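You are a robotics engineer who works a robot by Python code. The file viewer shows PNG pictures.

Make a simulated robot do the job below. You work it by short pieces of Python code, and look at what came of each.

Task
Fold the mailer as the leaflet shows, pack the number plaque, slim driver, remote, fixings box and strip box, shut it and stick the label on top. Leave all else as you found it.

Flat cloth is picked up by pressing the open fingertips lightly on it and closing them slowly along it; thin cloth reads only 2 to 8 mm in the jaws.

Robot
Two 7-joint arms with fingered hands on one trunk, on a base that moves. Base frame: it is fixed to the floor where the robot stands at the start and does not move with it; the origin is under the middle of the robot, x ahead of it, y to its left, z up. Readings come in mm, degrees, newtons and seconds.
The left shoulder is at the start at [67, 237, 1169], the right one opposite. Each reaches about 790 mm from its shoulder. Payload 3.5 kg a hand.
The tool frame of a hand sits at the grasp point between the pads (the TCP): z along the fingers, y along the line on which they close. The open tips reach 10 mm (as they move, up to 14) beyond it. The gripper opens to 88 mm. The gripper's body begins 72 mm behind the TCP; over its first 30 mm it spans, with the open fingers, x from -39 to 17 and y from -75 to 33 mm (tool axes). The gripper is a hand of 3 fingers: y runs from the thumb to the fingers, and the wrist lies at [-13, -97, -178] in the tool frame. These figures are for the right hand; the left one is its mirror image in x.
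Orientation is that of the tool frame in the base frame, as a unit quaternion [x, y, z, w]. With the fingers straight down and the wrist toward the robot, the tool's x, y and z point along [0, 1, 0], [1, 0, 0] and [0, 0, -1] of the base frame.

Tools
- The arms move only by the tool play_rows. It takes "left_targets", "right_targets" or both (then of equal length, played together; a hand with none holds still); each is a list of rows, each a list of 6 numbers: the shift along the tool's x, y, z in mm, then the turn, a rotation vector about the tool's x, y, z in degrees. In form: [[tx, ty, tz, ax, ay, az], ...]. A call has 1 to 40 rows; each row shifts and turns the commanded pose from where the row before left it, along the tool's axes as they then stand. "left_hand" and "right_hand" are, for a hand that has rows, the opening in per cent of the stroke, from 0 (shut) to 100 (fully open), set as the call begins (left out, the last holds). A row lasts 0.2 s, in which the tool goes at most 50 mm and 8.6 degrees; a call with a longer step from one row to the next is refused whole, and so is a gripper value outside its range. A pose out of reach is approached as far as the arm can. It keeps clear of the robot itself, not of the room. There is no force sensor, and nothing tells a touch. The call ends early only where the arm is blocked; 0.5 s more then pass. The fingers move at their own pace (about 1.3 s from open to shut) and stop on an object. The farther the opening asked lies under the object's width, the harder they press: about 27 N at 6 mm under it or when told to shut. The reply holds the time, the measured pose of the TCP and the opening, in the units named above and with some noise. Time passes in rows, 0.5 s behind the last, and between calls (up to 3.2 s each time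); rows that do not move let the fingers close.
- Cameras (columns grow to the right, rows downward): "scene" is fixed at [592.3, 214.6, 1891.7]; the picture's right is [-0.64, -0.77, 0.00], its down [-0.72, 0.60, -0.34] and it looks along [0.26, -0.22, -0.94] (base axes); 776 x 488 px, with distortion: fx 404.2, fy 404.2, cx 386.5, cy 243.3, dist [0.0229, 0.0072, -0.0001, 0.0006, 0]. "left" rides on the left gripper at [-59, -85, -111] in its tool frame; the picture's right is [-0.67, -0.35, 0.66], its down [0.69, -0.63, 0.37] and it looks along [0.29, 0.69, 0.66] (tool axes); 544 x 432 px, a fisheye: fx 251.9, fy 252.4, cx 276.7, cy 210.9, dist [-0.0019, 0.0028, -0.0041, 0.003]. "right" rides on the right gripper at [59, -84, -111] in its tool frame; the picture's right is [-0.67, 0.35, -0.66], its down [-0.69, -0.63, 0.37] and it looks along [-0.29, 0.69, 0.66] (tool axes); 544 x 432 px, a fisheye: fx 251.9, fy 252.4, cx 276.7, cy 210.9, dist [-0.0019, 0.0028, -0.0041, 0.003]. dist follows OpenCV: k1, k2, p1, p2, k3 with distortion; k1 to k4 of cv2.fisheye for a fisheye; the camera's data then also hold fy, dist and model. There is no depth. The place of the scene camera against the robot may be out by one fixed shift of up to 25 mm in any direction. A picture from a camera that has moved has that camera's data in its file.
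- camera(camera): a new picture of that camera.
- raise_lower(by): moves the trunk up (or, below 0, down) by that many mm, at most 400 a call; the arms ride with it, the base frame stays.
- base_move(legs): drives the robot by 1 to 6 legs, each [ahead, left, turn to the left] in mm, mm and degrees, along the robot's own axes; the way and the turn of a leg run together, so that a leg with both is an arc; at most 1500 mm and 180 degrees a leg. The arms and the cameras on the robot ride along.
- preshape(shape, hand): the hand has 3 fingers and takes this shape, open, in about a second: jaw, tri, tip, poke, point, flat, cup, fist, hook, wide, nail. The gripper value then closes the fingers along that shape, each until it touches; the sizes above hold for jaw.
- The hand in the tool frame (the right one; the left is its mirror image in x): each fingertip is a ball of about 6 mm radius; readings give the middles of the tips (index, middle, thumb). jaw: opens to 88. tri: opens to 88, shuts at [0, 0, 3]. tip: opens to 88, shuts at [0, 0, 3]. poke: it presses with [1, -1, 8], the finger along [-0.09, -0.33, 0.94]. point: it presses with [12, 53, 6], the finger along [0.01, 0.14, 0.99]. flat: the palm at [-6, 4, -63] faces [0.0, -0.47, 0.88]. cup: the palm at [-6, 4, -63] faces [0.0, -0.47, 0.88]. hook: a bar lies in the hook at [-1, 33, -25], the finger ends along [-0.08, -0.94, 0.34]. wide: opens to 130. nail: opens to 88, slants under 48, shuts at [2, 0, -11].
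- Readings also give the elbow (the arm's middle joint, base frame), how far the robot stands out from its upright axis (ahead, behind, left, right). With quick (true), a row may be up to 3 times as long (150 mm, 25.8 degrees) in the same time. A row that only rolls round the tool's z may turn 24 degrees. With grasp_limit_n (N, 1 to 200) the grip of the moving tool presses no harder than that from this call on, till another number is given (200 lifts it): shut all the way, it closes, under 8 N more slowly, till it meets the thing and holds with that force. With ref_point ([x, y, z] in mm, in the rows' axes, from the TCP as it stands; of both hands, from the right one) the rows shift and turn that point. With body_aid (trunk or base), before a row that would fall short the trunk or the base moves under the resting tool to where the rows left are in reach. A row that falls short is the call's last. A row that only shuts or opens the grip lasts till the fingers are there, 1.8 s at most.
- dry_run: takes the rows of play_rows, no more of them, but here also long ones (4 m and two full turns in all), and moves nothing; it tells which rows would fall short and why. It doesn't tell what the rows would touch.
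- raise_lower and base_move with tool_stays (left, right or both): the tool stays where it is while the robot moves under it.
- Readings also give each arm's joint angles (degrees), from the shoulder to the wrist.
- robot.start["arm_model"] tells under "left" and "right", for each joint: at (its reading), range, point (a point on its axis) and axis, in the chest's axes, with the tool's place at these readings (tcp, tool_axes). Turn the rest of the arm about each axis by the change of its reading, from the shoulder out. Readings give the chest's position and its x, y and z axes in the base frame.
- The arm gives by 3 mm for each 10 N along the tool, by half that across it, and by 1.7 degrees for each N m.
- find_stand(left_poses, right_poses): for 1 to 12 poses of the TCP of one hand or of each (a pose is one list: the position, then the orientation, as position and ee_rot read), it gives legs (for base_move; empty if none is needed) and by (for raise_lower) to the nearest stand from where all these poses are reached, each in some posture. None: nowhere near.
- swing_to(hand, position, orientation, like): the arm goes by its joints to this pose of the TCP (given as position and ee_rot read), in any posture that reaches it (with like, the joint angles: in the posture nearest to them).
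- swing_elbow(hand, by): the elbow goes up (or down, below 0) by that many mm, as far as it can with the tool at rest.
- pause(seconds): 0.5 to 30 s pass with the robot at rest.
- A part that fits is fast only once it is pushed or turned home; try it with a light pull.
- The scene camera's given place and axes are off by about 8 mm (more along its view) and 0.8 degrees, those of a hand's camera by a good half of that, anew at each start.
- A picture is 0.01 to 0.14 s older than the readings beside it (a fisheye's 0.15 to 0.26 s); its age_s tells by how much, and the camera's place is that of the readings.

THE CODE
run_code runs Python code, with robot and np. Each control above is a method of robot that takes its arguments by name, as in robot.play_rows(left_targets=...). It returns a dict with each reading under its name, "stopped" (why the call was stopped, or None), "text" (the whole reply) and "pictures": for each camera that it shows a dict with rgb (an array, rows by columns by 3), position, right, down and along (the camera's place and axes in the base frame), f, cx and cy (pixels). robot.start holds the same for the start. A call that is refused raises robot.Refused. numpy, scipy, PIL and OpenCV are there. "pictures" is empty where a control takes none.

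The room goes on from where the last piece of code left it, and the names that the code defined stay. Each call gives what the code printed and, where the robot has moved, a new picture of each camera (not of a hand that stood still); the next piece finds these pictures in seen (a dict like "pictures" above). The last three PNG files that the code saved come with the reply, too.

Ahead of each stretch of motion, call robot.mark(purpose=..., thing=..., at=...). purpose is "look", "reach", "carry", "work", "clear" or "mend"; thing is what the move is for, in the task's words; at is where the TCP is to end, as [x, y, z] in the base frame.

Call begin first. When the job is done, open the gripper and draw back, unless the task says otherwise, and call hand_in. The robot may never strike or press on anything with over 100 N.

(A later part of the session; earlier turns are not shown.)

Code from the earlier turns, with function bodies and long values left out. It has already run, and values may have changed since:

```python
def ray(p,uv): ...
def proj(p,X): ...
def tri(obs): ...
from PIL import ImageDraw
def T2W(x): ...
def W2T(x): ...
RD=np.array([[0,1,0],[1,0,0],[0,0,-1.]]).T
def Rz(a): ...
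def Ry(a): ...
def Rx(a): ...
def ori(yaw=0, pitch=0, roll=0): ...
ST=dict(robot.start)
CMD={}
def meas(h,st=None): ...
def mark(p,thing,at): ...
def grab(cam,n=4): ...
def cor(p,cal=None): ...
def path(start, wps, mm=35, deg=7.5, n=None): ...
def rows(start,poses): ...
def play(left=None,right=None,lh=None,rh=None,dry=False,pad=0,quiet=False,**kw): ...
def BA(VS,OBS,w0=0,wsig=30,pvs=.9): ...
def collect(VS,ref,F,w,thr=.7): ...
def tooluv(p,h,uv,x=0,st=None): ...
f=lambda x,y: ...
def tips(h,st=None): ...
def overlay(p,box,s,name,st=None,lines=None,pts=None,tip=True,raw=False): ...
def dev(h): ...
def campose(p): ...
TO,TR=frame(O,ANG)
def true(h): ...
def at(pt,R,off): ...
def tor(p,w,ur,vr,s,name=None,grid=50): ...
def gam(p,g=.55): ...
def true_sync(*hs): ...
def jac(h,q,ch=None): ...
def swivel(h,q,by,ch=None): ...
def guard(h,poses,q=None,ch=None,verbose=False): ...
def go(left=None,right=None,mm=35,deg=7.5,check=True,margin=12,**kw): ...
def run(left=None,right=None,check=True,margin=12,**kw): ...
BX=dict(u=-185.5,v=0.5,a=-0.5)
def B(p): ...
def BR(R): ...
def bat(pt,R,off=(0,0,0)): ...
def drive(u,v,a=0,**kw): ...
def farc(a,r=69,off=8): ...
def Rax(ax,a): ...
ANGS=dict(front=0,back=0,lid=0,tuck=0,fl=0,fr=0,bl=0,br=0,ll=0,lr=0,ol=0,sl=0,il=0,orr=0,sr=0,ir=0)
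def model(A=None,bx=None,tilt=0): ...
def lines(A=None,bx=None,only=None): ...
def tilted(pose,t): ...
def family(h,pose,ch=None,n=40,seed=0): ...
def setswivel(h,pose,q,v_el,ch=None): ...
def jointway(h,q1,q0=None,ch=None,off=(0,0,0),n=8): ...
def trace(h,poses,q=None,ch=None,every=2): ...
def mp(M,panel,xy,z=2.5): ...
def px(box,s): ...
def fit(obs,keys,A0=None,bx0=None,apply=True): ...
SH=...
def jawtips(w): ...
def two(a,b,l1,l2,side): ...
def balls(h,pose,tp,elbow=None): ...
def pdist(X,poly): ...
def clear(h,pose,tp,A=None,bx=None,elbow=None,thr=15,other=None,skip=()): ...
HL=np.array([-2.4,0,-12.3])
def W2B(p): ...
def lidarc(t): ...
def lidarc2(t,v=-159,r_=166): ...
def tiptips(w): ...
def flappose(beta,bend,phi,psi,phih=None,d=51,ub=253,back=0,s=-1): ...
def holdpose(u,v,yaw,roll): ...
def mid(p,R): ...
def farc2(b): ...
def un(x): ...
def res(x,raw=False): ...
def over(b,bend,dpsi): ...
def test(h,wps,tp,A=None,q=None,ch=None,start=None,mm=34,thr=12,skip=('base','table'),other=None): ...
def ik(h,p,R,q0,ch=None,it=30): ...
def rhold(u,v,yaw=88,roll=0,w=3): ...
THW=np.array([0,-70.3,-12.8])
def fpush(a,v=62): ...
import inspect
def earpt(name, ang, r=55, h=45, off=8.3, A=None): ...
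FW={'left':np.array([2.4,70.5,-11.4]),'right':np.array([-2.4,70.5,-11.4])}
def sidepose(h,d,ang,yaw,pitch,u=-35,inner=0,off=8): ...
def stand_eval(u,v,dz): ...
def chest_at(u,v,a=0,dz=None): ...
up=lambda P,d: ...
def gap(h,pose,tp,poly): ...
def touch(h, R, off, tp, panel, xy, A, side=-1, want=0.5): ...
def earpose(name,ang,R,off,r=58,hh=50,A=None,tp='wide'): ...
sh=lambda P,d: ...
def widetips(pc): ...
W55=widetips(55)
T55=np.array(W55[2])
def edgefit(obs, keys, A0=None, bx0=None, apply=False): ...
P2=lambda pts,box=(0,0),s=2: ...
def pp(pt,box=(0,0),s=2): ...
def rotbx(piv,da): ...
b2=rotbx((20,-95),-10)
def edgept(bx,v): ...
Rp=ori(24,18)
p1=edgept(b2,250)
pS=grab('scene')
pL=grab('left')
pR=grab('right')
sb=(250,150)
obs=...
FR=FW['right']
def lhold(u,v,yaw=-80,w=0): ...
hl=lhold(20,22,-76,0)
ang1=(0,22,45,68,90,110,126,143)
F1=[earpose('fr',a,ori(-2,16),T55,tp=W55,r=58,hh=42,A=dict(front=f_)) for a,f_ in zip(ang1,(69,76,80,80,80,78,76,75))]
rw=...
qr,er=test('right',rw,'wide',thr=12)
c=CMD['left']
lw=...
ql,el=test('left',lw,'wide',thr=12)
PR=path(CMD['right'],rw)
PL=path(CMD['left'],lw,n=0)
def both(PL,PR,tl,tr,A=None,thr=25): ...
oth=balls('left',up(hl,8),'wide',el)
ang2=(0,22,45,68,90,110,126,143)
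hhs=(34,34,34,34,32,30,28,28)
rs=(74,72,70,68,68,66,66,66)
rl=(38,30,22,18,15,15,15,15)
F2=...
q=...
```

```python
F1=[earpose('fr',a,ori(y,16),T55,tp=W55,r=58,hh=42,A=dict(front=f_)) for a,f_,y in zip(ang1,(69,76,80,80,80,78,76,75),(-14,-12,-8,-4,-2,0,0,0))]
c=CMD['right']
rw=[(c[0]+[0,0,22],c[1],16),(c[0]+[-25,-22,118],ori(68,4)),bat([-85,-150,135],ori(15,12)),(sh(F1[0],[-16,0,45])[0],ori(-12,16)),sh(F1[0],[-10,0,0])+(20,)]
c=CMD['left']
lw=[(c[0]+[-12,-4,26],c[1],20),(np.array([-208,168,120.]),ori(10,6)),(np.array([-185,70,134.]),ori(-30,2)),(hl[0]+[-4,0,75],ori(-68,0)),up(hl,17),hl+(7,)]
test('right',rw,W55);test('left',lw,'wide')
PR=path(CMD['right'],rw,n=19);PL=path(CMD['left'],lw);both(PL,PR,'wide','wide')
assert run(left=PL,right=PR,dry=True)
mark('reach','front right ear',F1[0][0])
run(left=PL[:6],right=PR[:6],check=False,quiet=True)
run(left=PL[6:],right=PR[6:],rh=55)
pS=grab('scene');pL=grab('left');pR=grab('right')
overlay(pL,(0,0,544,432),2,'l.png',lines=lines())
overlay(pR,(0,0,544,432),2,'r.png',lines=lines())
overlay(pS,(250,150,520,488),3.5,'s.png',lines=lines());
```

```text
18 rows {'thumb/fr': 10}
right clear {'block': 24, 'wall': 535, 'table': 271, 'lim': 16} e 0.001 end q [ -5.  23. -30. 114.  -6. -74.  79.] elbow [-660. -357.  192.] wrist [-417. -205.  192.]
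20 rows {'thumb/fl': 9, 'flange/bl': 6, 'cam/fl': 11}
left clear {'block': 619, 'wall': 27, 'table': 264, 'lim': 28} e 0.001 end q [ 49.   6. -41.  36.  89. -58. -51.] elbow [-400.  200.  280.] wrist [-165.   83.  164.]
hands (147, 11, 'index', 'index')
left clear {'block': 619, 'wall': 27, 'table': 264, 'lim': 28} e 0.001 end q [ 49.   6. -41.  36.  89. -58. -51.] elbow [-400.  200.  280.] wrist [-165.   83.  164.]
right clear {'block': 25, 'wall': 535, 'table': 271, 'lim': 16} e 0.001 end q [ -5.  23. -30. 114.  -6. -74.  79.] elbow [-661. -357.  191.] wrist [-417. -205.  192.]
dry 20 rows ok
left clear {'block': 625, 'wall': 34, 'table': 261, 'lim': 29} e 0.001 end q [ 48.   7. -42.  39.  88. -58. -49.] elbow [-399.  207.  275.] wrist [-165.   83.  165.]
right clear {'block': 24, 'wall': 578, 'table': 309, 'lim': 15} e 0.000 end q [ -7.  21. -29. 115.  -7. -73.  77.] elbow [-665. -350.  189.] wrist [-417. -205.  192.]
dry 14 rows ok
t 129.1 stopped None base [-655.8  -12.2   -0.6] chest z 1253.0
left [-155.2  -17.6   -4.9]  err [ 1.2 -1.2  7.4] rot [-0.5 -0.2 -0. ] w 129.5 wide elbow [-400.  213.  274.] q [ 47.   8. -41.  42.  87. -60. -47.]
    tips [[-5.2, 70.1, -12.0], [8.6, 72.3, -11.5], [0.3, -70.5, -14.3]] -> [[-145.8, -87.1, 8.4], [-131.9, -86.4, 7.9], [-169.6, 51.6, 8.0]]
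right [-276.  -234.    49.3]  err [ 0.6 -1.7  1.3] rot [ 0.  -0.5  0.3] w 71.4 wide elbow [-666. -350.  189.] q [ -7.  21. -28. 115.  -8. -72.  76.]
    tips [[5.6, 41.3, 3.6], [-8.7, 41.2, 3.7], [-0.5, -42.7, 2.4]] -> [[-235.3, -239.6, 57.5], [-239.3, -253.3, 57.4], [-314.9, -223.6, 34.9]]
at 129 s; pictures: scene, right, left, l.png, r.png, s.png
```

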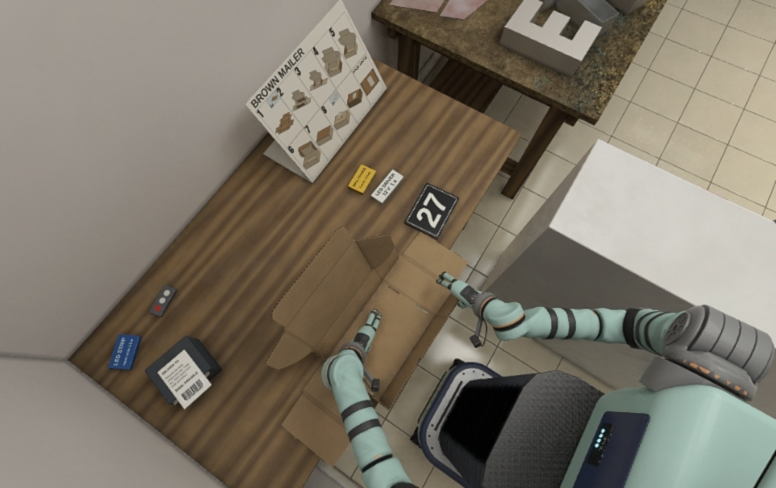

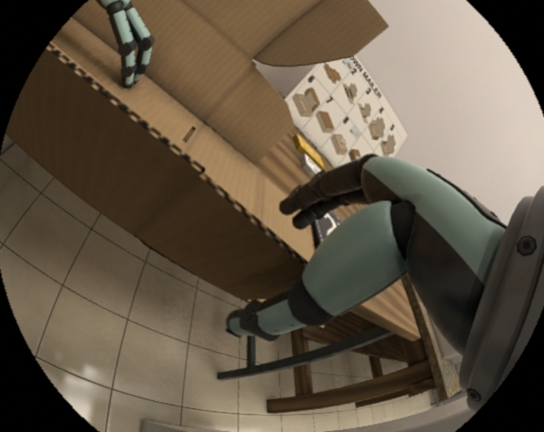

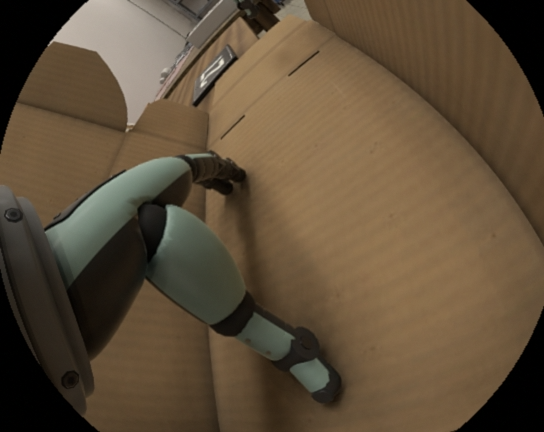

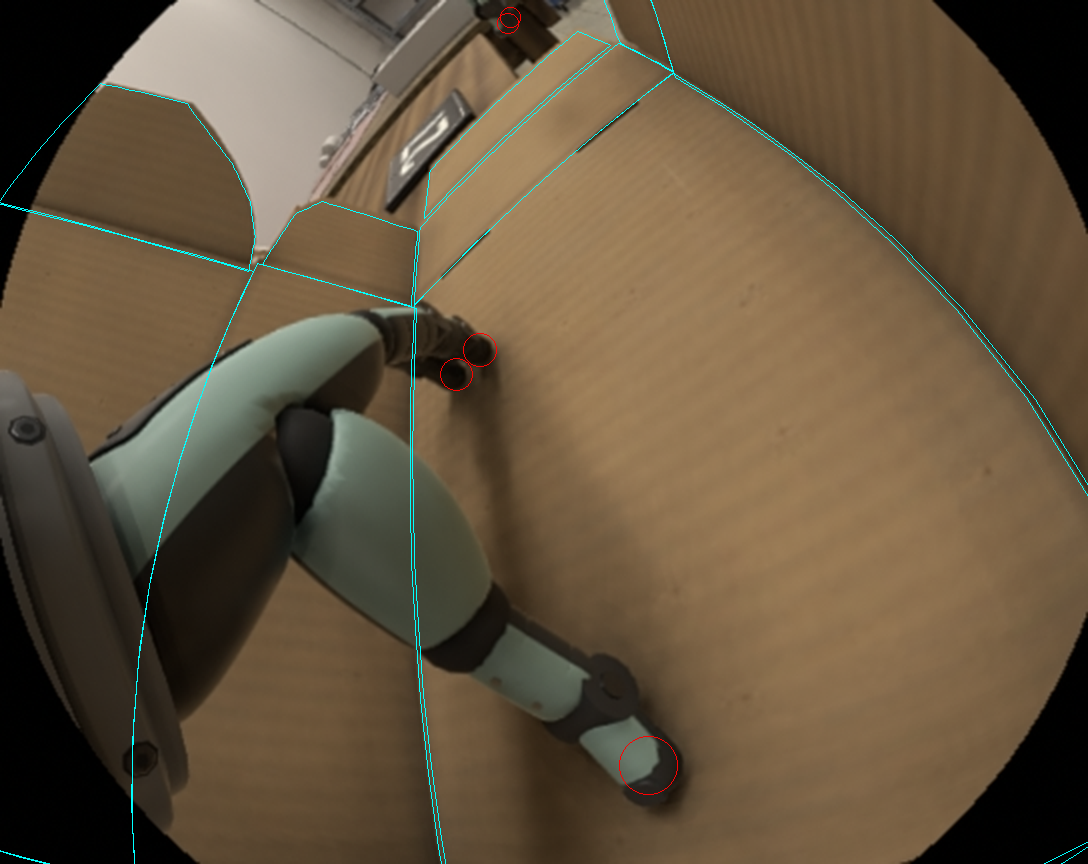

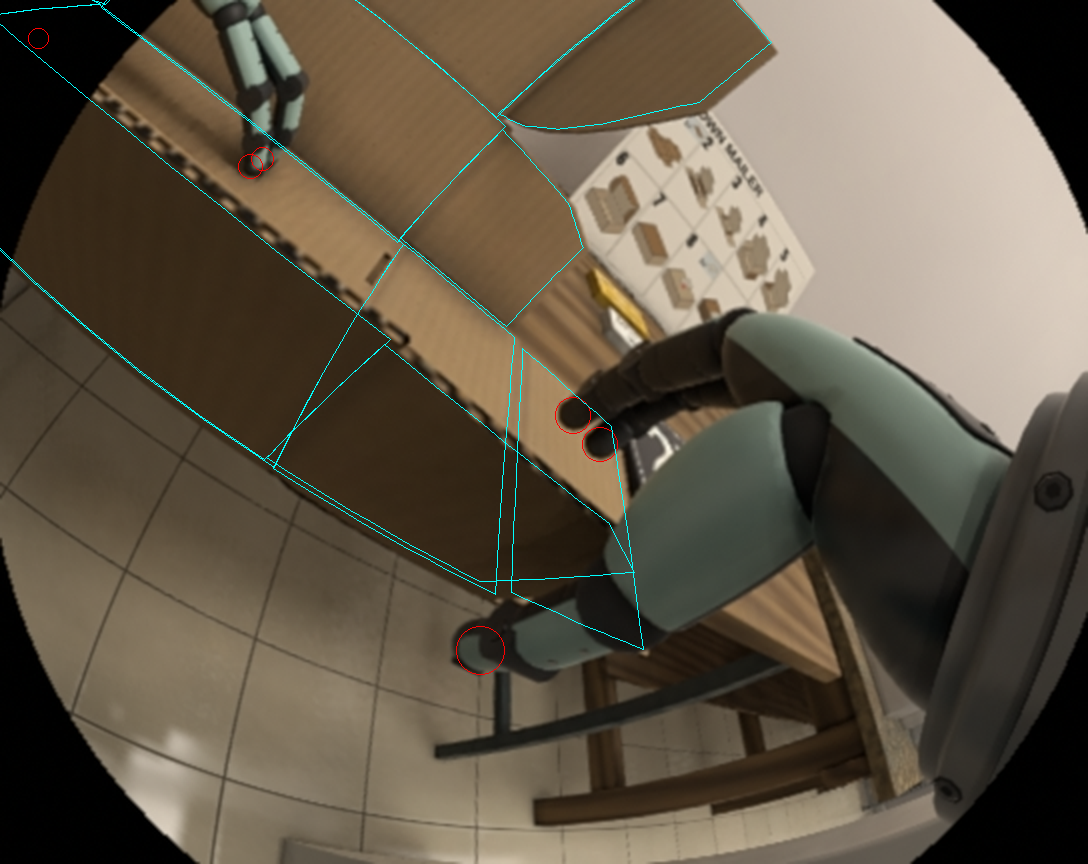

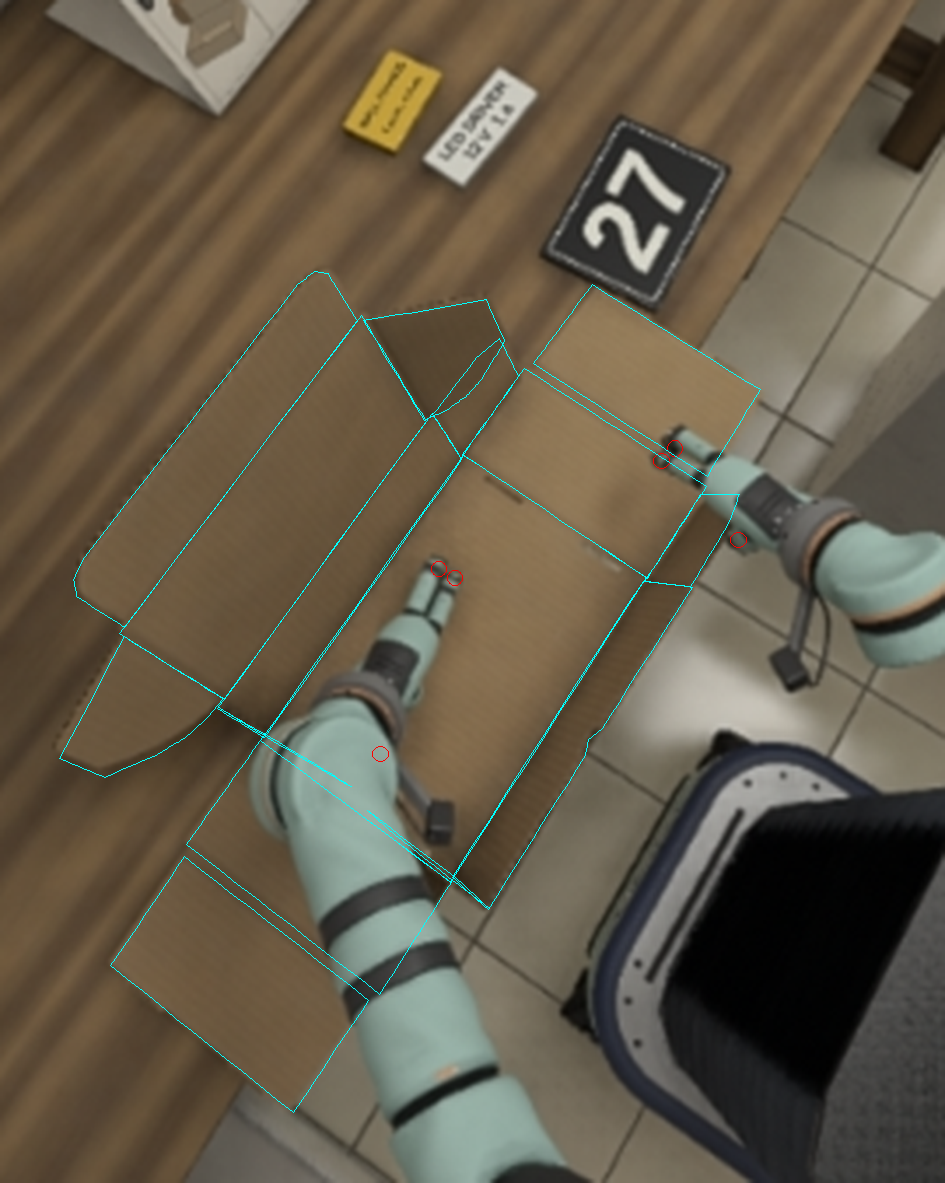

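```python
F1=[earpose('fr',a,ori(y,16),T55,tp=W55,r=58,hh=h_,A=dict(front=f_)) for a,f_,y,h_ in zip(ang1,(70,74,77,77,76,74,72,71),(-14,-12,-8,-4,-2,0,0,0),(42,42,42,42,42,40,38,37))]
mark('work','front right ear',F1[-1][0])
go(right=F1[1:],mm=17)
pL=grab('left');pR=grab('right')
A=dict(fr=139,front=69)
overlay(pL,(150,0,544,200),2.7,'l.png',lines=lines(A))
overlay(pR,(0,0,544,432),2,'r.png',lines=lines(A));
```

```text
right clear {'block': 61, 'wall': 505, 'table': 329, 'lim': 31} e 0.000 end q [ 11.  15. -35. 102.  -0. -72.  68.] elbow [-571. -309.  185.] wrist [-345. -133.  208.]
dry 11 rows ok
t 131.8 stopped None base [-655.8  -12.2   -0.6] chest z 1253.6
left [-154.5  -17.5   -4.6]  err [ 1.8 -1.1  7.7] rot [-0.6 -0.3 -0.1] w 130.2 wide elbow [-400.  213.  274.] q [ 47.   8. -41.  42.  87. -60. -46.]
    tips [[-5.2, 70.1, -12.0], [8.6, 72.3, -11.5], [0.3, -70.5, -14.3]] -> [[-145.3, -87.0, 8.9], [-131.4, -86.3, 8.4], [-168.8, 51.8, 8.2]]
right [-201.4 -126.    64. ]  err [ 1.6 -1.1  0.4] rot [ 0.1 -0.2  0.1] w 71.5 wide elbow [-569. -310.  184.] q [ 10.  14. -34. 103.  -1. -72.  68.]
    tips [[5.6, 41.3, 3.6], [-8.7, 41.2, 3.7], [0.3, -41.1, 2.4]] -> [[-160.6, -121.7, 72.0], [-161.2, -136.0, 71.9], [-240.2, -124.3, 50.2]]
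at 132 s; pictures: scene, right, l.png, r.png
```

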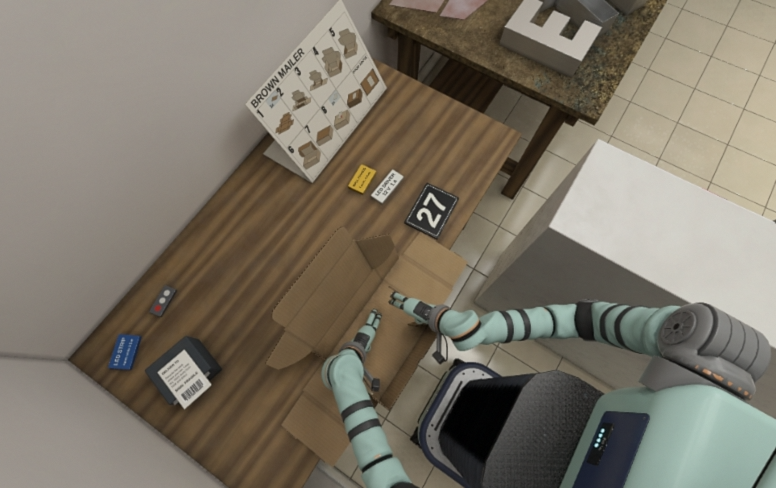

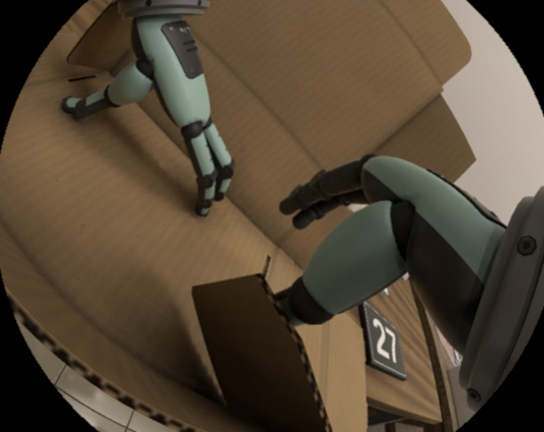

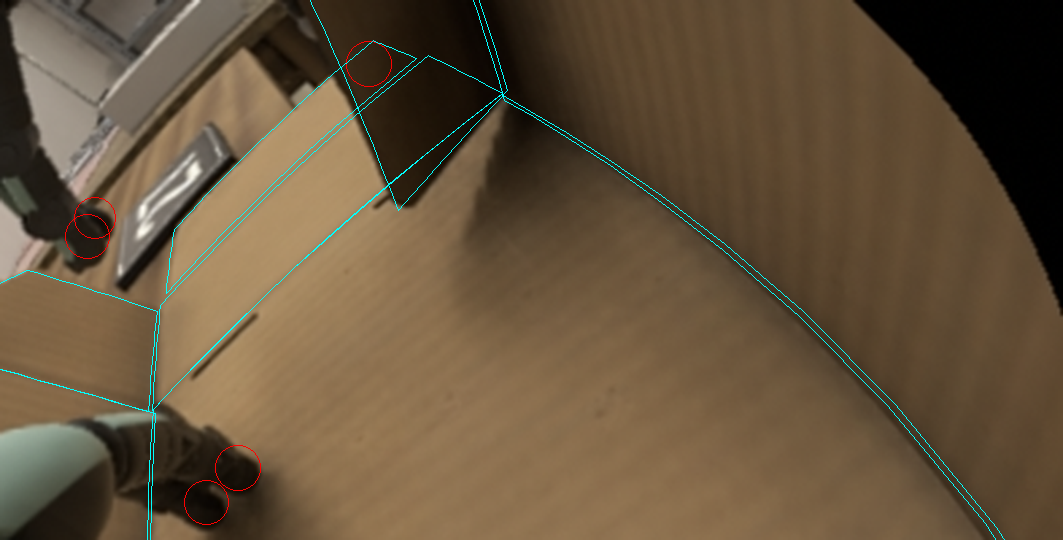

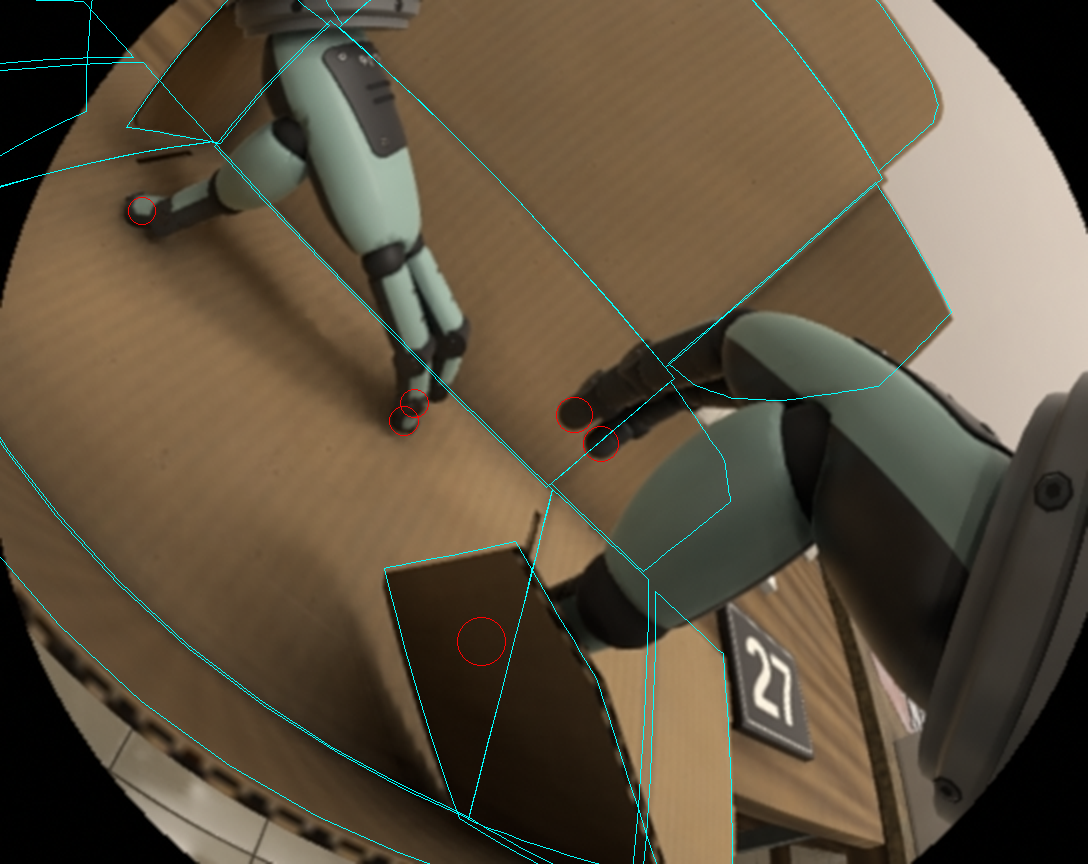

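```python
ANGS.update(fr=95,front=68)
oth=balls('left',meas('left'),'wide',W2T(ST['left_elbow']))
r1=[sh(F1[5],[0,0,-2])+(22,),(sh(F1[4],[0,-22,0])[0],ori(0,10,3))]
r2=[bat([55,-232,64],ori(0,-10,18),FR),bat([116,-236,42],ori(2,-32,36),FR),sh(F2[0],[8,0,0])]
q,el=test('right',r2,'wide',start=r1[-1],other=oth,q=ik('right',*r1[-1],ST['right_joint angles'])[0],thr=20,skip=('base',))
mark('reach','back right ear',F2[0][0])
go(right=r1,quiet=True)
go(right=r2,rh=100,mm=28)
pS=grab('scene');pL=grab('left');pR=grab('right')
overlay(pL,(0,0,400,200),2.7,'l.png',lines=lines())
overlay(pR,(0,0,544,432),2,'r.png',lines=lines());
```

```text
9 rows {'index/br': 10, 'middle/br': 8}
right clear {'block': 35, 'wall': 622, 'table': 285, 'lim': 41} e 0.000 end q [ 39.  29. -18.  53.  91. -85.  46.] elbow [-432. -366.  280.] wrist [-150. -356.  226.]
right clear {'block': 51, 'wall': 523, 'table': 330, 'lim': 39} e 0.000 end q [ 13.  26. -27. 103.  22. -69.  59.] elbow [-556. -370.  208.] wrist [-311. -222.  228.]
dry 3 rows ok
right clear {'block': 36, 'wall': 623, 'table': 286, 'lim': 41} e 0.000 end q [ 39.  29. -19.  52.  92. -85.  46.] elbow [-432. -367.  281.] wrist [-150. -356.  226.]
dry 9 rows ok
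t 135.3 stopped None base [-655.8  -12.2   -0.6] chest z 1253.4
left [-156.4  -18.6   -4.8]  err [ 0.  -2.2  7.5] rot [-0.7 -0.5 -0. ] w 130.1 wide elbow [-402.  215.  274.] q [ 47.   8. -41.  43.  87. -60. -46.]
    tips [[-5.2, 70.1, -12.0], [9.0, 71.0, -11.4], [0.0, -71.0, -13.3]] -> [[-147.1, -88.0, 8.8], [-133.0, -85.9, 8.3], [-171.2, 51.1, 6.7]]
right [-136.3 -237.6   64.6]  err [ 1.8 -1.4  2. ] rot [0.1 0.  0.2] w 129.4 wide elbow [-432. -369.  278.] q [ 38.  29. -18.  54.  92. -86.  47.]
    tips [[5.3, 71.5, -12.6], [-8.0, 71.1, -9.9], [-0.4, -70.7, -12.7]] -> [[-68.7, -240.9, 37.8], [-74.5, -249.7, 29.3], [-191.0, -246.0, 110.3]]
at 135 s; pictures: scene, right, l.png, r.png
```

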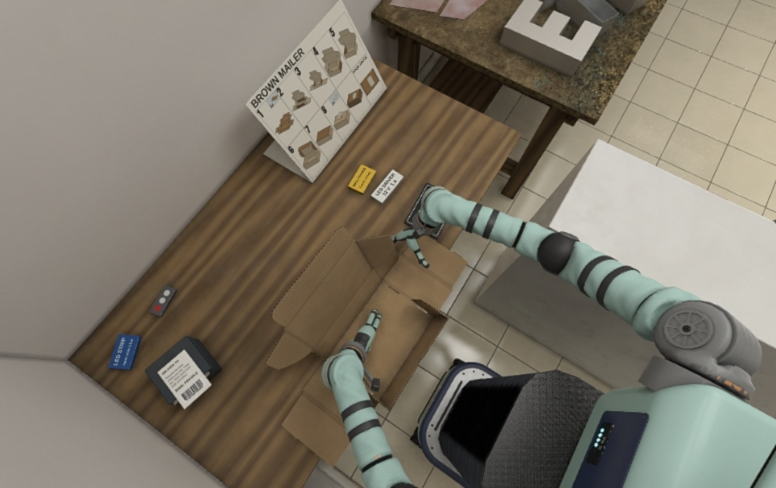

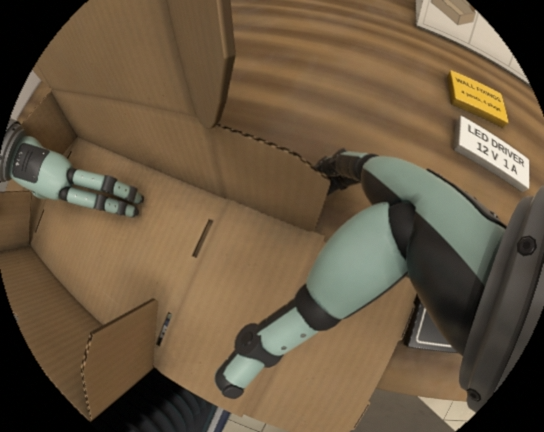

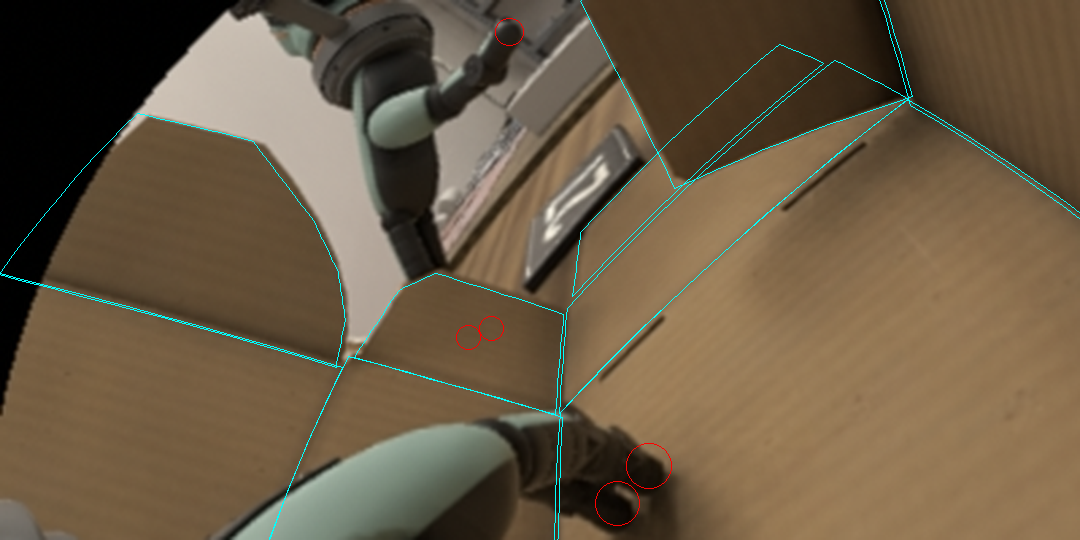

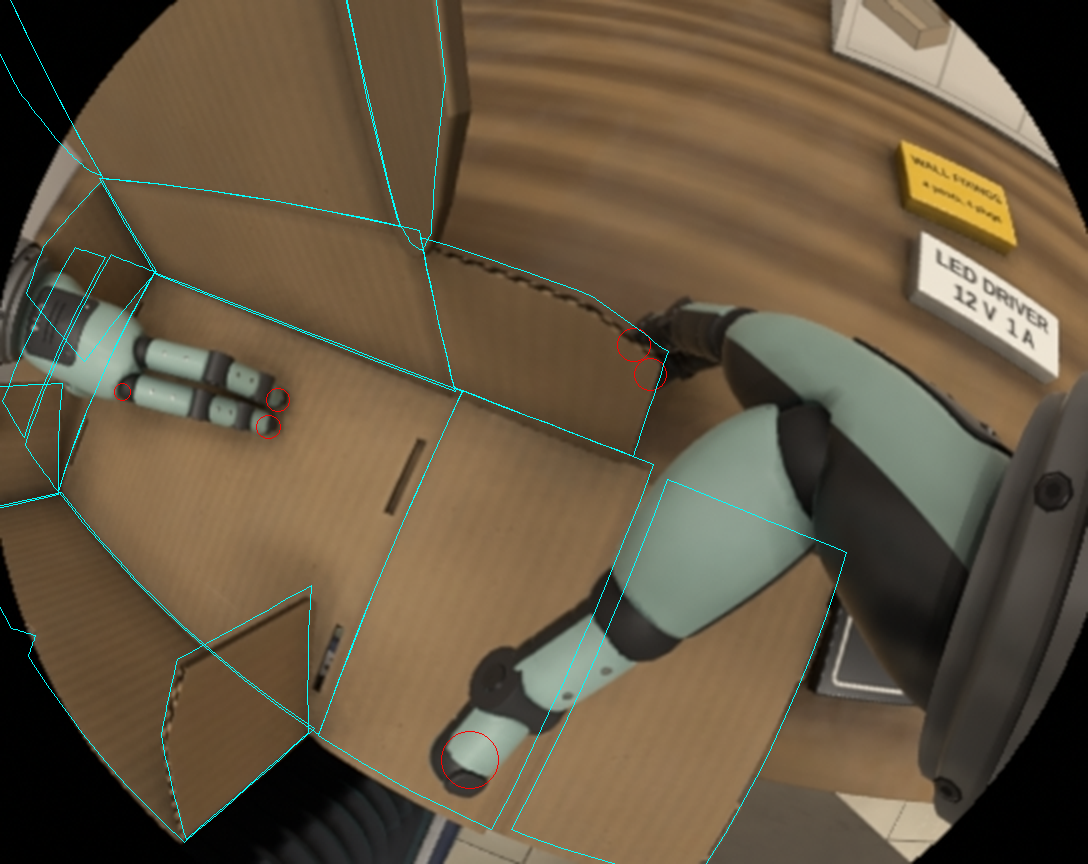

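```python
pItems=pR
for a,P_ in zip(ang2,F2): print(a,clear('right',P_,'wide',dict(br=a,back=76),other=oth,thr=14))
mark('work','back right ear',F2[-1][0])
go(right=F2[1:],mm=17)
pL=grab('left');pR=grab('right')
A=dict(br=138,back=72)
overlay(pL,(0,0,400,200),2.7,'l.png',lines=lines(A))
overlay(pR,(0,0,544,432),2,'r.png',lines=lines(A));
```

```text
0 {'index/br': 4, 'middle/br': 2}
22 {'index/br': 0, 'middle/br': 2}
45 {'index/br': -1, 'middle/br': 6}
68 {'index/br': -1, 'middle/br': 11}
90 {'index/br': 0, 'middle/br': 13}
110 {'index/br': 1, 'middle/br': 14}
126 {'index/br': 1, 'middle/br': 12}
143 {'index/br': 0, 'middle/br': 10}
right clear {'block': 72, 'wall': 550, 'table': 274, 'lim': 47} e 0.000 end q [ 38.  24. -37.  79.  77. -99.  77.] elbow [-434. -338.  264.] wrist [-196. -177.  263.]
dry 11 rows ok
t 138.0 stopped None base [-655.8  -12.2   -0.6] chest z 1253.4
left [-154.9  -17.6   -2.4]  err [ 1.5 -1.2  9.9] rot [-0.7 -0.4 -0. ] w 129.6 wide elbow [-399.  212.  273.] q [ 47.   8. -41.  43.  87. -60. -46.]
    tips [[-5.2, 70.1, -12.0], [9.0, 71.0, -11.4], [0.0, -71.0, -13.3]] -> [[-145.6, -87.0, 11.2], [-131.5, -85.0, 10.7], [-169.7, 52.1, 9.2]]
right [-202.  -119.6   69.4]  err [ 0.9 -0.8  0.1] rot [-0.1 -0.3 -0.1] w 128.6 wide elbow [-432. -343.  265.] q [ 39.  25. -37.  80.  77. -99.  78.]
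    tips [[3.0, 66.4, -10.3], [-8.0, 71.1, -9.9], [-0.4, -70.7, -12.7]] -> [[-139.9, -119.5, 43.6], [-137.6, -130.1, 38.4], [-255.7, -123.0, 116.9]]
at 138 s; pictures: scene, right, l.png, r.png
```

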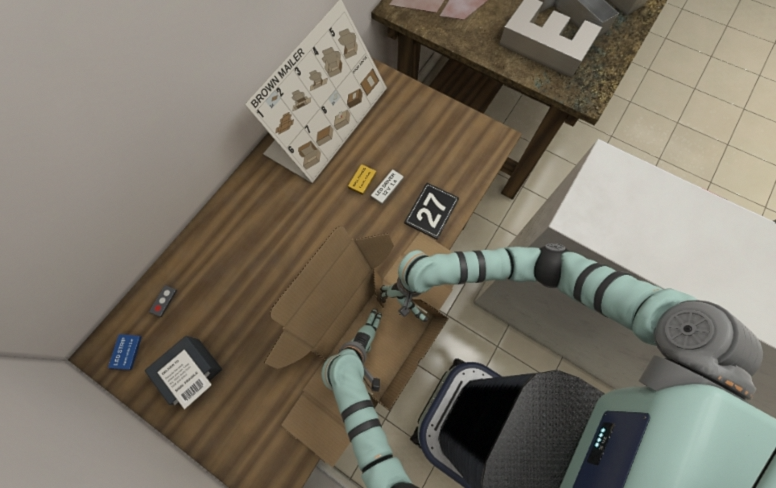

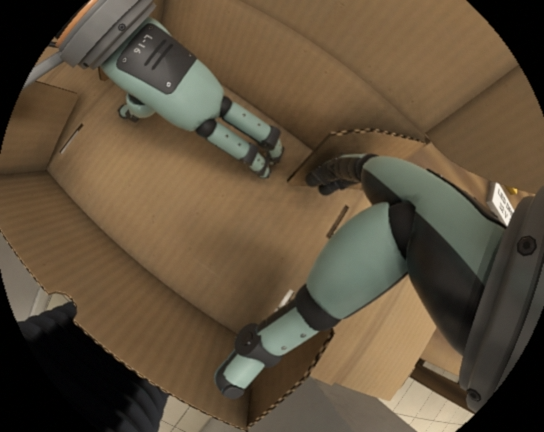

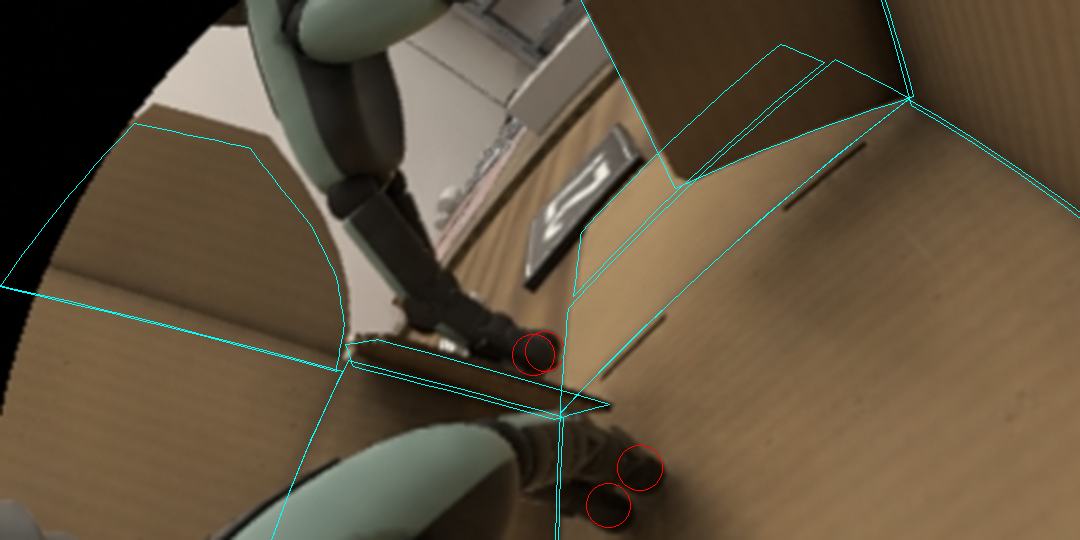

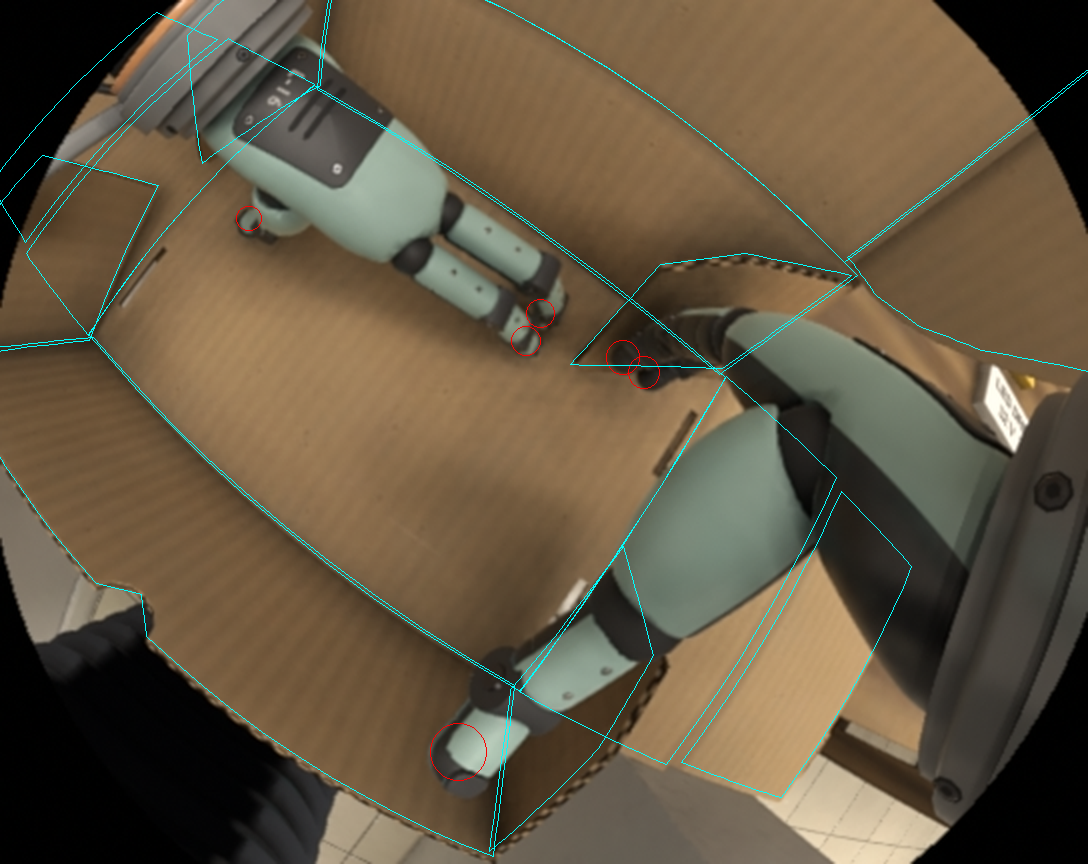

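```python
pl_,Rl_=meas('left');pl_=true('left')[0]
for n,a,b in [('iMCP',(125,391),(410,258)),('iPIP',(200,408),(495,305)),('iDIP',(243,415),(520,328)),('itip',(268,425),(526,341)),('mMCP',(142,350),(451,209)),('mPIP',(220,368),(546,268)),('mtip',(279,399),(541,313))]:
    X=tri([cor(pItems),cor(pR)],[pp(a),pp(b)]) if len(inspect.signature(tri).parameters)==2 else tri([(cor(pItems),pp(a)),(cor(pR),pp(b))])
    X=X[0] if isinstance(X,tuple) else X
    print(n,(Rl_.T@(W2T(X)-pl_)).round())
def drawballs(p,h,pose,tp,box,s,name):
    im=overlay(p,box,s,None,tip=False);d=ImageDraw.Draw(im);q=cor(p)
    for n,c,r in balls(h,pose,tp):
        if (T2W(c)-q['position'])@q['along']<=0: continue
        x=((proj(q,T2W(c))+.5-np.array(box[:2]))*s)[0];rr=r*q['f']/np.linalg.norm(T2W(c)-q['position'])*s;d.ellipse([x[0]-rr,x[1]-rr,x[0]+rr,x[1]+rr],outline=(255,0,0))
    im.save(name)
drawballs(pR,'right',true('right'),'wide',(150,100,544,432),2.7,'r.png')
drawballs(pL,'right',true('right'),'wide',(0,0,300,200),3.5,'l.png')
```

```text
iMCP [-13.  26. -71.]
iPIP [ -8.  54. -45.]
iDIP [ -6.  65. -27.]
itip [ -5.  70. -12.]
mMCP [  7.  30. -72.]
mPIP [ 10.  66. -51.]
mtip [  9.  71. -11.]
at 138 s; pictures: r.png, l.png
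```

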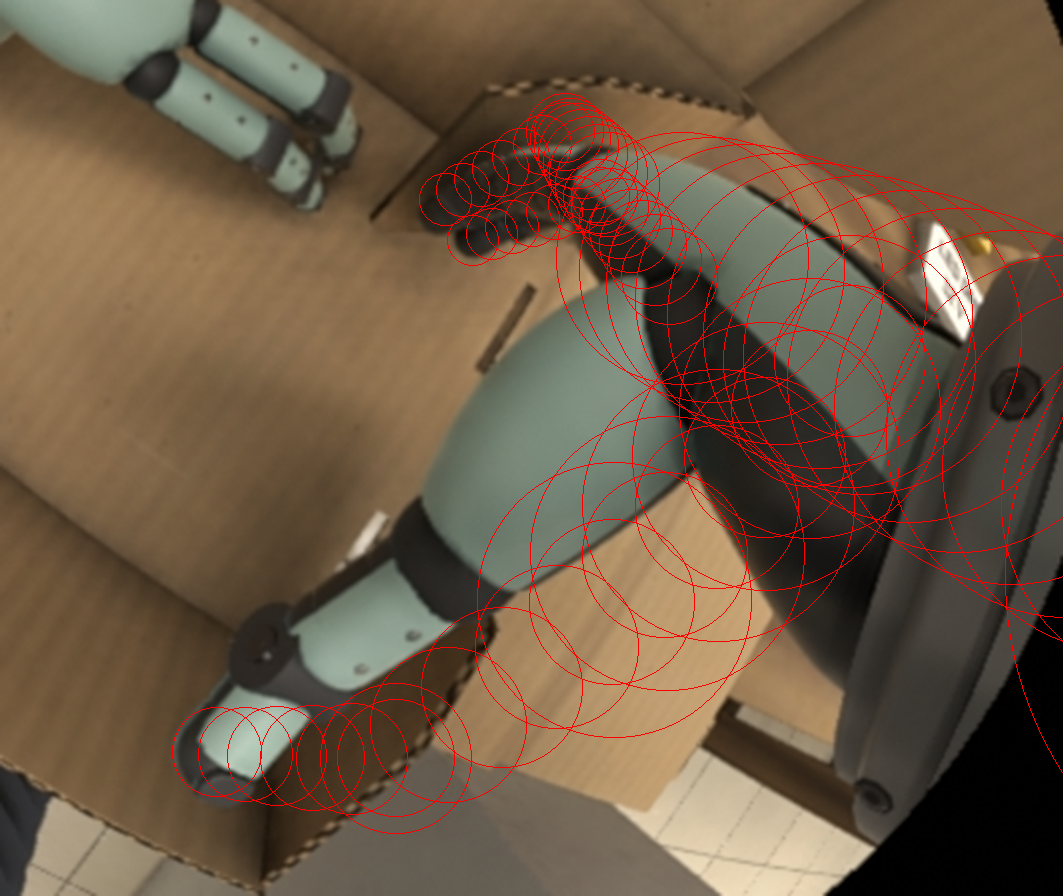

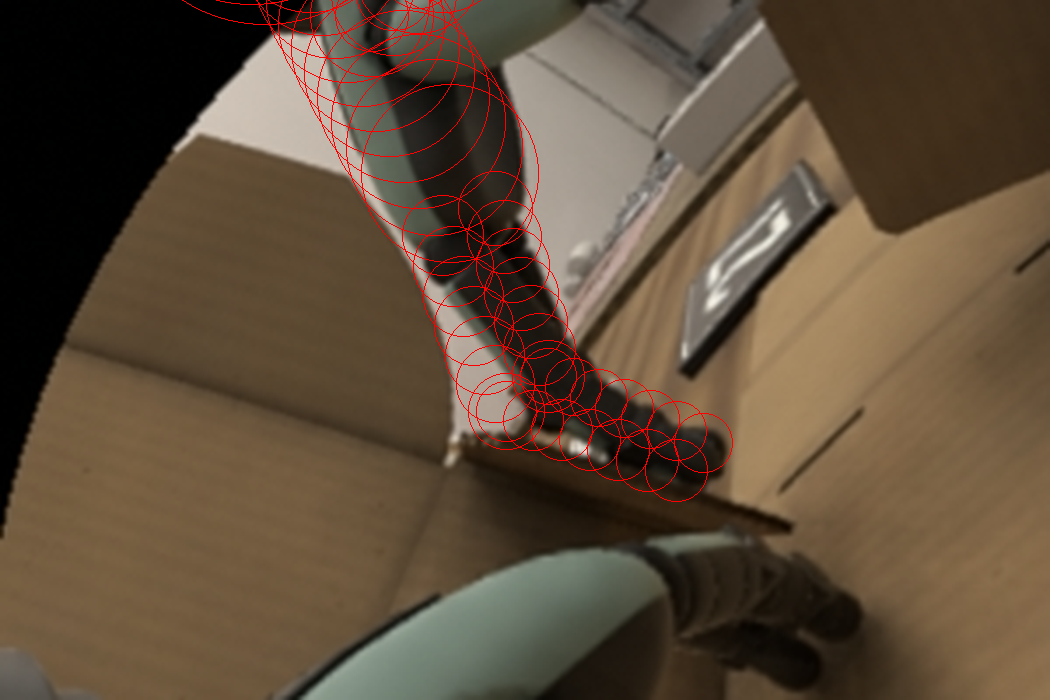

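```python
pr_,Rr_=true('right');q_=cor(pR)
c_=Rr_.T@(W2T(q_['position'])-pr_)
for n,uv,x in [('tip',(225,755),0),('IP',(290,668),0),('MCP',(450,555),1),('mid',(560,440),2),('base',(680,350),3)]:
    d=Rr_.T@(TR.T@ray(q_,pp(uv,(150,100),2.7))[0]);X=c_+d*(x-c_[0])/d[0];print(n,X.round(),'mm/px',round(np.linalg.norm(X-c_)/q_['f']/2.7,3))
```

```text
tip [  0. -70. -15.] mm/px 0.154
IP [  0. -55. -20.] mm/px 0.151
MCP [  1. -39. -45.] mm/px 0.132
mid [  2. -25. -60.] mm/px 0.13
base [  3. -17. -77.] mm/px 0.127
at 138 s; pictures: none, as the robot has not moved
```

```python
def balls(h,pose,tp,elbow=None):
    ix,md,th=[np.array(t,float) for t in (SH[tp] if isinstance(tp,str) else tp)];Wc=np.array([-13,-97,-178.])
    C=[('wrist',Wc,Wc,60),('flange',Wc,[-13,-62,-143],44),('palm',[-10,-50,-128],[-4,10,-77],20),('cam',[62,-91,-118],[67,-103,-129],15),('cam',[62,-95,-122],[10,-70,-150],8)]
    for n,t,m,l in(('index',ix,[10,25,-70],(40,40)),('middle',md,[-10,27,-71],(43,42))):
        k=two(m,t,*l,1);C+=[(n,m,k,8.5),(n,k,t,6.5)]
    s=np.clip((-th[1]-7)/63.3,0,1);I=lambda a,b,c:[0,np.interp(s,[0,.55,1],[a[0],b[0],c[0]]),np.interp(s,[0,.55,1],[a[1],b[1],c[1]])]
    ip=I((-15,-12),(-38,-14),(-56,-21));mc=I((-20,-40),(-32,-41),(-39,-44));mi=I((-16,-59),(-22,-59),(-25,-60))
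    C+=[('thumbbase',[2,-14,-80],mi,14),('thumb',mi,mc,10),('thumb',mc,ip,8),('thumb',ip,th,6.5)]
    out=[];mx=np.array([-1 if h=='left' else 1,1,1])
    for n,a,b,r in C:
        a=np.array(a,float)*mx;b=np.array(b,float)*mx
        for s in np.linspace(0,1,int(np.linalg.norm(b-a)/6)+2): out.append((n,pose[0]+pose[1]@(a+(b-a)*s),r))
    if elbow is not None:
        wv=pose[0]+pose[1]@(Wc*mx)
        for s in np.linspace(0,1,14): out.append(('forearm',wv+(elbow-wv)*s,46))
    return out
ANGS.update(br=95,back=73.5,ll=-3)
for ro,pi,yw in((45,-25,0),(55,-25,0),(55,-35,0),(50,-15,15),(60,-20,10)):
    Rn=BR(Rz(yw)@Rx(ro)@Ry(-pi)@RD);print(ro,pi,yw)
    for a in(73.5,84,93):
        P_=touch('right',Rn,FR,'wide','back',(86.5+52,-116),dict(back=a))
        q,e,el,wr=ik('right',*P_,ST['right_joint angles'],it=80)
        print('  ',a,W2B(P_[0]+P_[1]@FR).round(),clear('right',P_,'wide',dict(back=a),thr=14),q.round(),el.round(),round(e,3))
```

```text
45 -25 0
   73.5 [ 110. -116.   49.] {'index/back': 0, 'middle/back': 4, 'index/lid': 7, 'index/br': -1, 'middle/br': 4, 'palm/lr': 3, 'index/lr': -2} [ 37.  24. -19.  53. 100. -76.  23.] [-439. -345.  263.] 0.0
   84 [  99. -116.   53.] {'index/back': 0, 'middle/back': 0, 'index/lid': 8, 'index/br': 1, 'middle/br': 2, 'palm/lr': 0, 'index/lr': 3, 'thumbbase/lr': 6} [ 34.  25. -19.  58.  99. -76.  26.] [-452. -354.  257.] 0.0
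   93 [  91. -116.   54.] {'index/back': 1, 'middle/back': 0, 'index/lid': 12, 'index/br': 5, 'middle/br': 2, 'palm/lr': 3, 'index/lr': 10, 'thumb/lr': 11, 'thumbbase/lr': 0} [ 32.  26. -20.  62.  99. -76.  28.] [-460. -360.  253.] 0.001
55 -25 0
   73.5 [ 109. -116.   49.] {'index/back': 0, 'middle/back': 3, 'index/lid': 11, 'index/br': -1, 'middle/br': 4, 'index/lr': 9} [ 38.  22. -13.  41. 111. -79.  11.] [-432. -334.  265.] 0.0
   84 [  99. -116.   52.] {'index/back': 0, 'middle/back': 1, 'index/lid': 13, 'index/br': 2, 'middle/br': 3, 'palm/lr': 14, 'index/lr': 11} [ 35.  23. -14.  48. 110. -79.  15.] [-447. -344.  256.] 0.001
   93 [  91. -116.   54.] {'index/back': 1, 'middle/back': 0, 'index/br': 4, 'middle/br': 2, 'palm/lr': 14} [ 33.  24. -15.  52. 110. -78.  17.] [-457. -350.  251.] 0.001
55 -35 0
   73.5 [ 109. -116.   49.] {'index/back': 0, 'middle/back': 3, 'index/lid': 12, 'index/br': 3, 'middle/br': 5} [ 59.  18.   4.   1. 101. -93.  -3.] [-383. -305.  311.] 0.035
   84 [  99. -116.   53.] {'index/back': 0, 'middle/back': 0, 'index/br': 4, 'middle/br': 3} [ 51.  20. -13.  18. 117. -93.   6.] [-383. -310.  313.] 0.0
   93 [  92. -116.   54.] {'index/back': 2, 'middle/back': 0, 'index/br': 7, 'middle/br': 3} [ 46.  22. -15.  29. 117. -93.  12.] [-403. -325.  293.] 0.0
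50 -15 15
   73.5 [ 111. -116.   49.] {'index/back': 0, 'middle/back': 6, 'index/lid': 9, 'index/br': -1, 'middle/br': 6, 'index/lr': 7} [ 41.  22. -14.  37. 110. -81.   1.] [-419. -330.  276.] 0.001
   84 [ 100. -116.   52.] {'index/back': 0, 'middle/back': 3, 'index/lid': 10, 'index/br': 2, 'middle/br': 5, 'palm/lr': 13, 'index/lr': 10} [ 38.  23. -15.  44. 110. -81.   5.] [-435. -341.  265.] 0.0
   93 [  91. -116.   54.] {'index/back': 0, 'middle/back': 1, 'index/lid': 13, 'index/br': 4, 'middle/br': 3} [ 35.  24. -16.  49. 110. -80.   7.] [-447. -349.  258.] 0.0
60 -20 10
   73.5 [ 110. -116.   49.] {'index/back': 0, 'middle/back': 4, 'index/lid': 13, 'index/br': 0, 'middle/br': 6} [ 47.  18.   1.  18. 110. -91.  -4.] [-369. -299.  332.] 0.031
   84 [ 100. -116.   52.] {'index/back': 0, 'middle/back': 2, 'index/br': 2, 'middle/br': 4} [ 44.  20. -10.  24. 120. -88.  -2.] [-407. -321.  286.] 0.0
   93 [  91. -116.   54.] {'index/back': 0, 'middle/back': 0, 'index/br': 4, 'middle/br': 3} [ 40.  22. -12.  34. 120. -88.   3.] [-427. -333.  270.] 0.001
at 138 s; pictures: none, as the robot has not moved
```

```python
Rn=Rz(0)@Rx(55)@Ry(25)@RD
N_=[touch('right',BR(Rn),FR,'wide','back',(86.5+52,-119),dict(back=a)) for a in(73.5,84,94)]
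rw=[F2[5]+(24,),sh(F2[4],[0,-18,0]),bat([60,-168,46],Rx(38)@Ry(28)@RD,FR),bat([115,-153,47],Rn,FR),sh(N_[0],[7,0,0])+(16,),N_[1]+(10,),N_[2]+(8,)]
test('right',rw[2:5],'wide',start=rw[1],other=oth,thr=14,skip=('base',))
mark('work','back wall',N_[2][0])
go(right=rw)
pL=grab('left');pR=grab('right')
A=dict(back=90)
overlay(pL,(0,0,400,200),2.7,'l.png',lines=lines(A))
overlay(pR,(0,0,544,432),2,'r.png',lines=lines(A));
```

```text
8 rows {'index/back': 7, 'middle/back': 10, 'index/br': 6, 'middle/br': 10, 'index/lr': 13}
right clear {'block': 63, 'wall': 656, 'table': 274, 'lim': 29} e 0.000 end q [ 41.  21. -12.  37. 110. -80.   9.] elbow [-422. -328.  273.] wrist [-155. -345.  168.]
right clear {'block': 63, 'wall': 570, 'table': 274, 'lim': 29} e 0.000 end q [ 32.  23. -12.  52. 109. -80.  17.] elbow [-458. -347.  249.] wrist [-181. -345.  173.]
dry 14 rows ok
t 141.3 stopped None base [-655.8  -12.2   -0.6] chest z 1253.5
left [-154.7  -17.6   -2.4]  err [ 1.7 -1.2  9.9] rot [-0.5 -0.3 -0.3] w 129.6 wide elbow [-400.  216.  272.] q [ 47.   8. -41.  43.  87. -60. -46.]
    tips [[-5.2, 70.1, -12.0], [8.7, 70.8, -11.8], [0.0, -71.0, -13.3]] -> [[-145.6, -87.1, 10.9], [-131.8, -84.9, 10.8], [-169.2, 52.1, 9.5]]
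right [-160.6 -173.4   69.3]  err [ 1.6 -1.1  2.2] rot [ 0.1 -0.2  0.1] w 129.8 wide elbow [-457. -351.  247.] q [ 32.  24. -12.  54. 108. -80.  18.]
    tips [[4.9, 70.6, -13.1], [-8.0, 71.1, -9.9], [-0.4, -70.7, -12.7]] -> [[-90.5, -158.3, 63.3], [-91.6, -163.1, 50.9], [-220.6, -205.6, 92.4]]
at 141 s; pictures: scene, right, l.png, r.png
```

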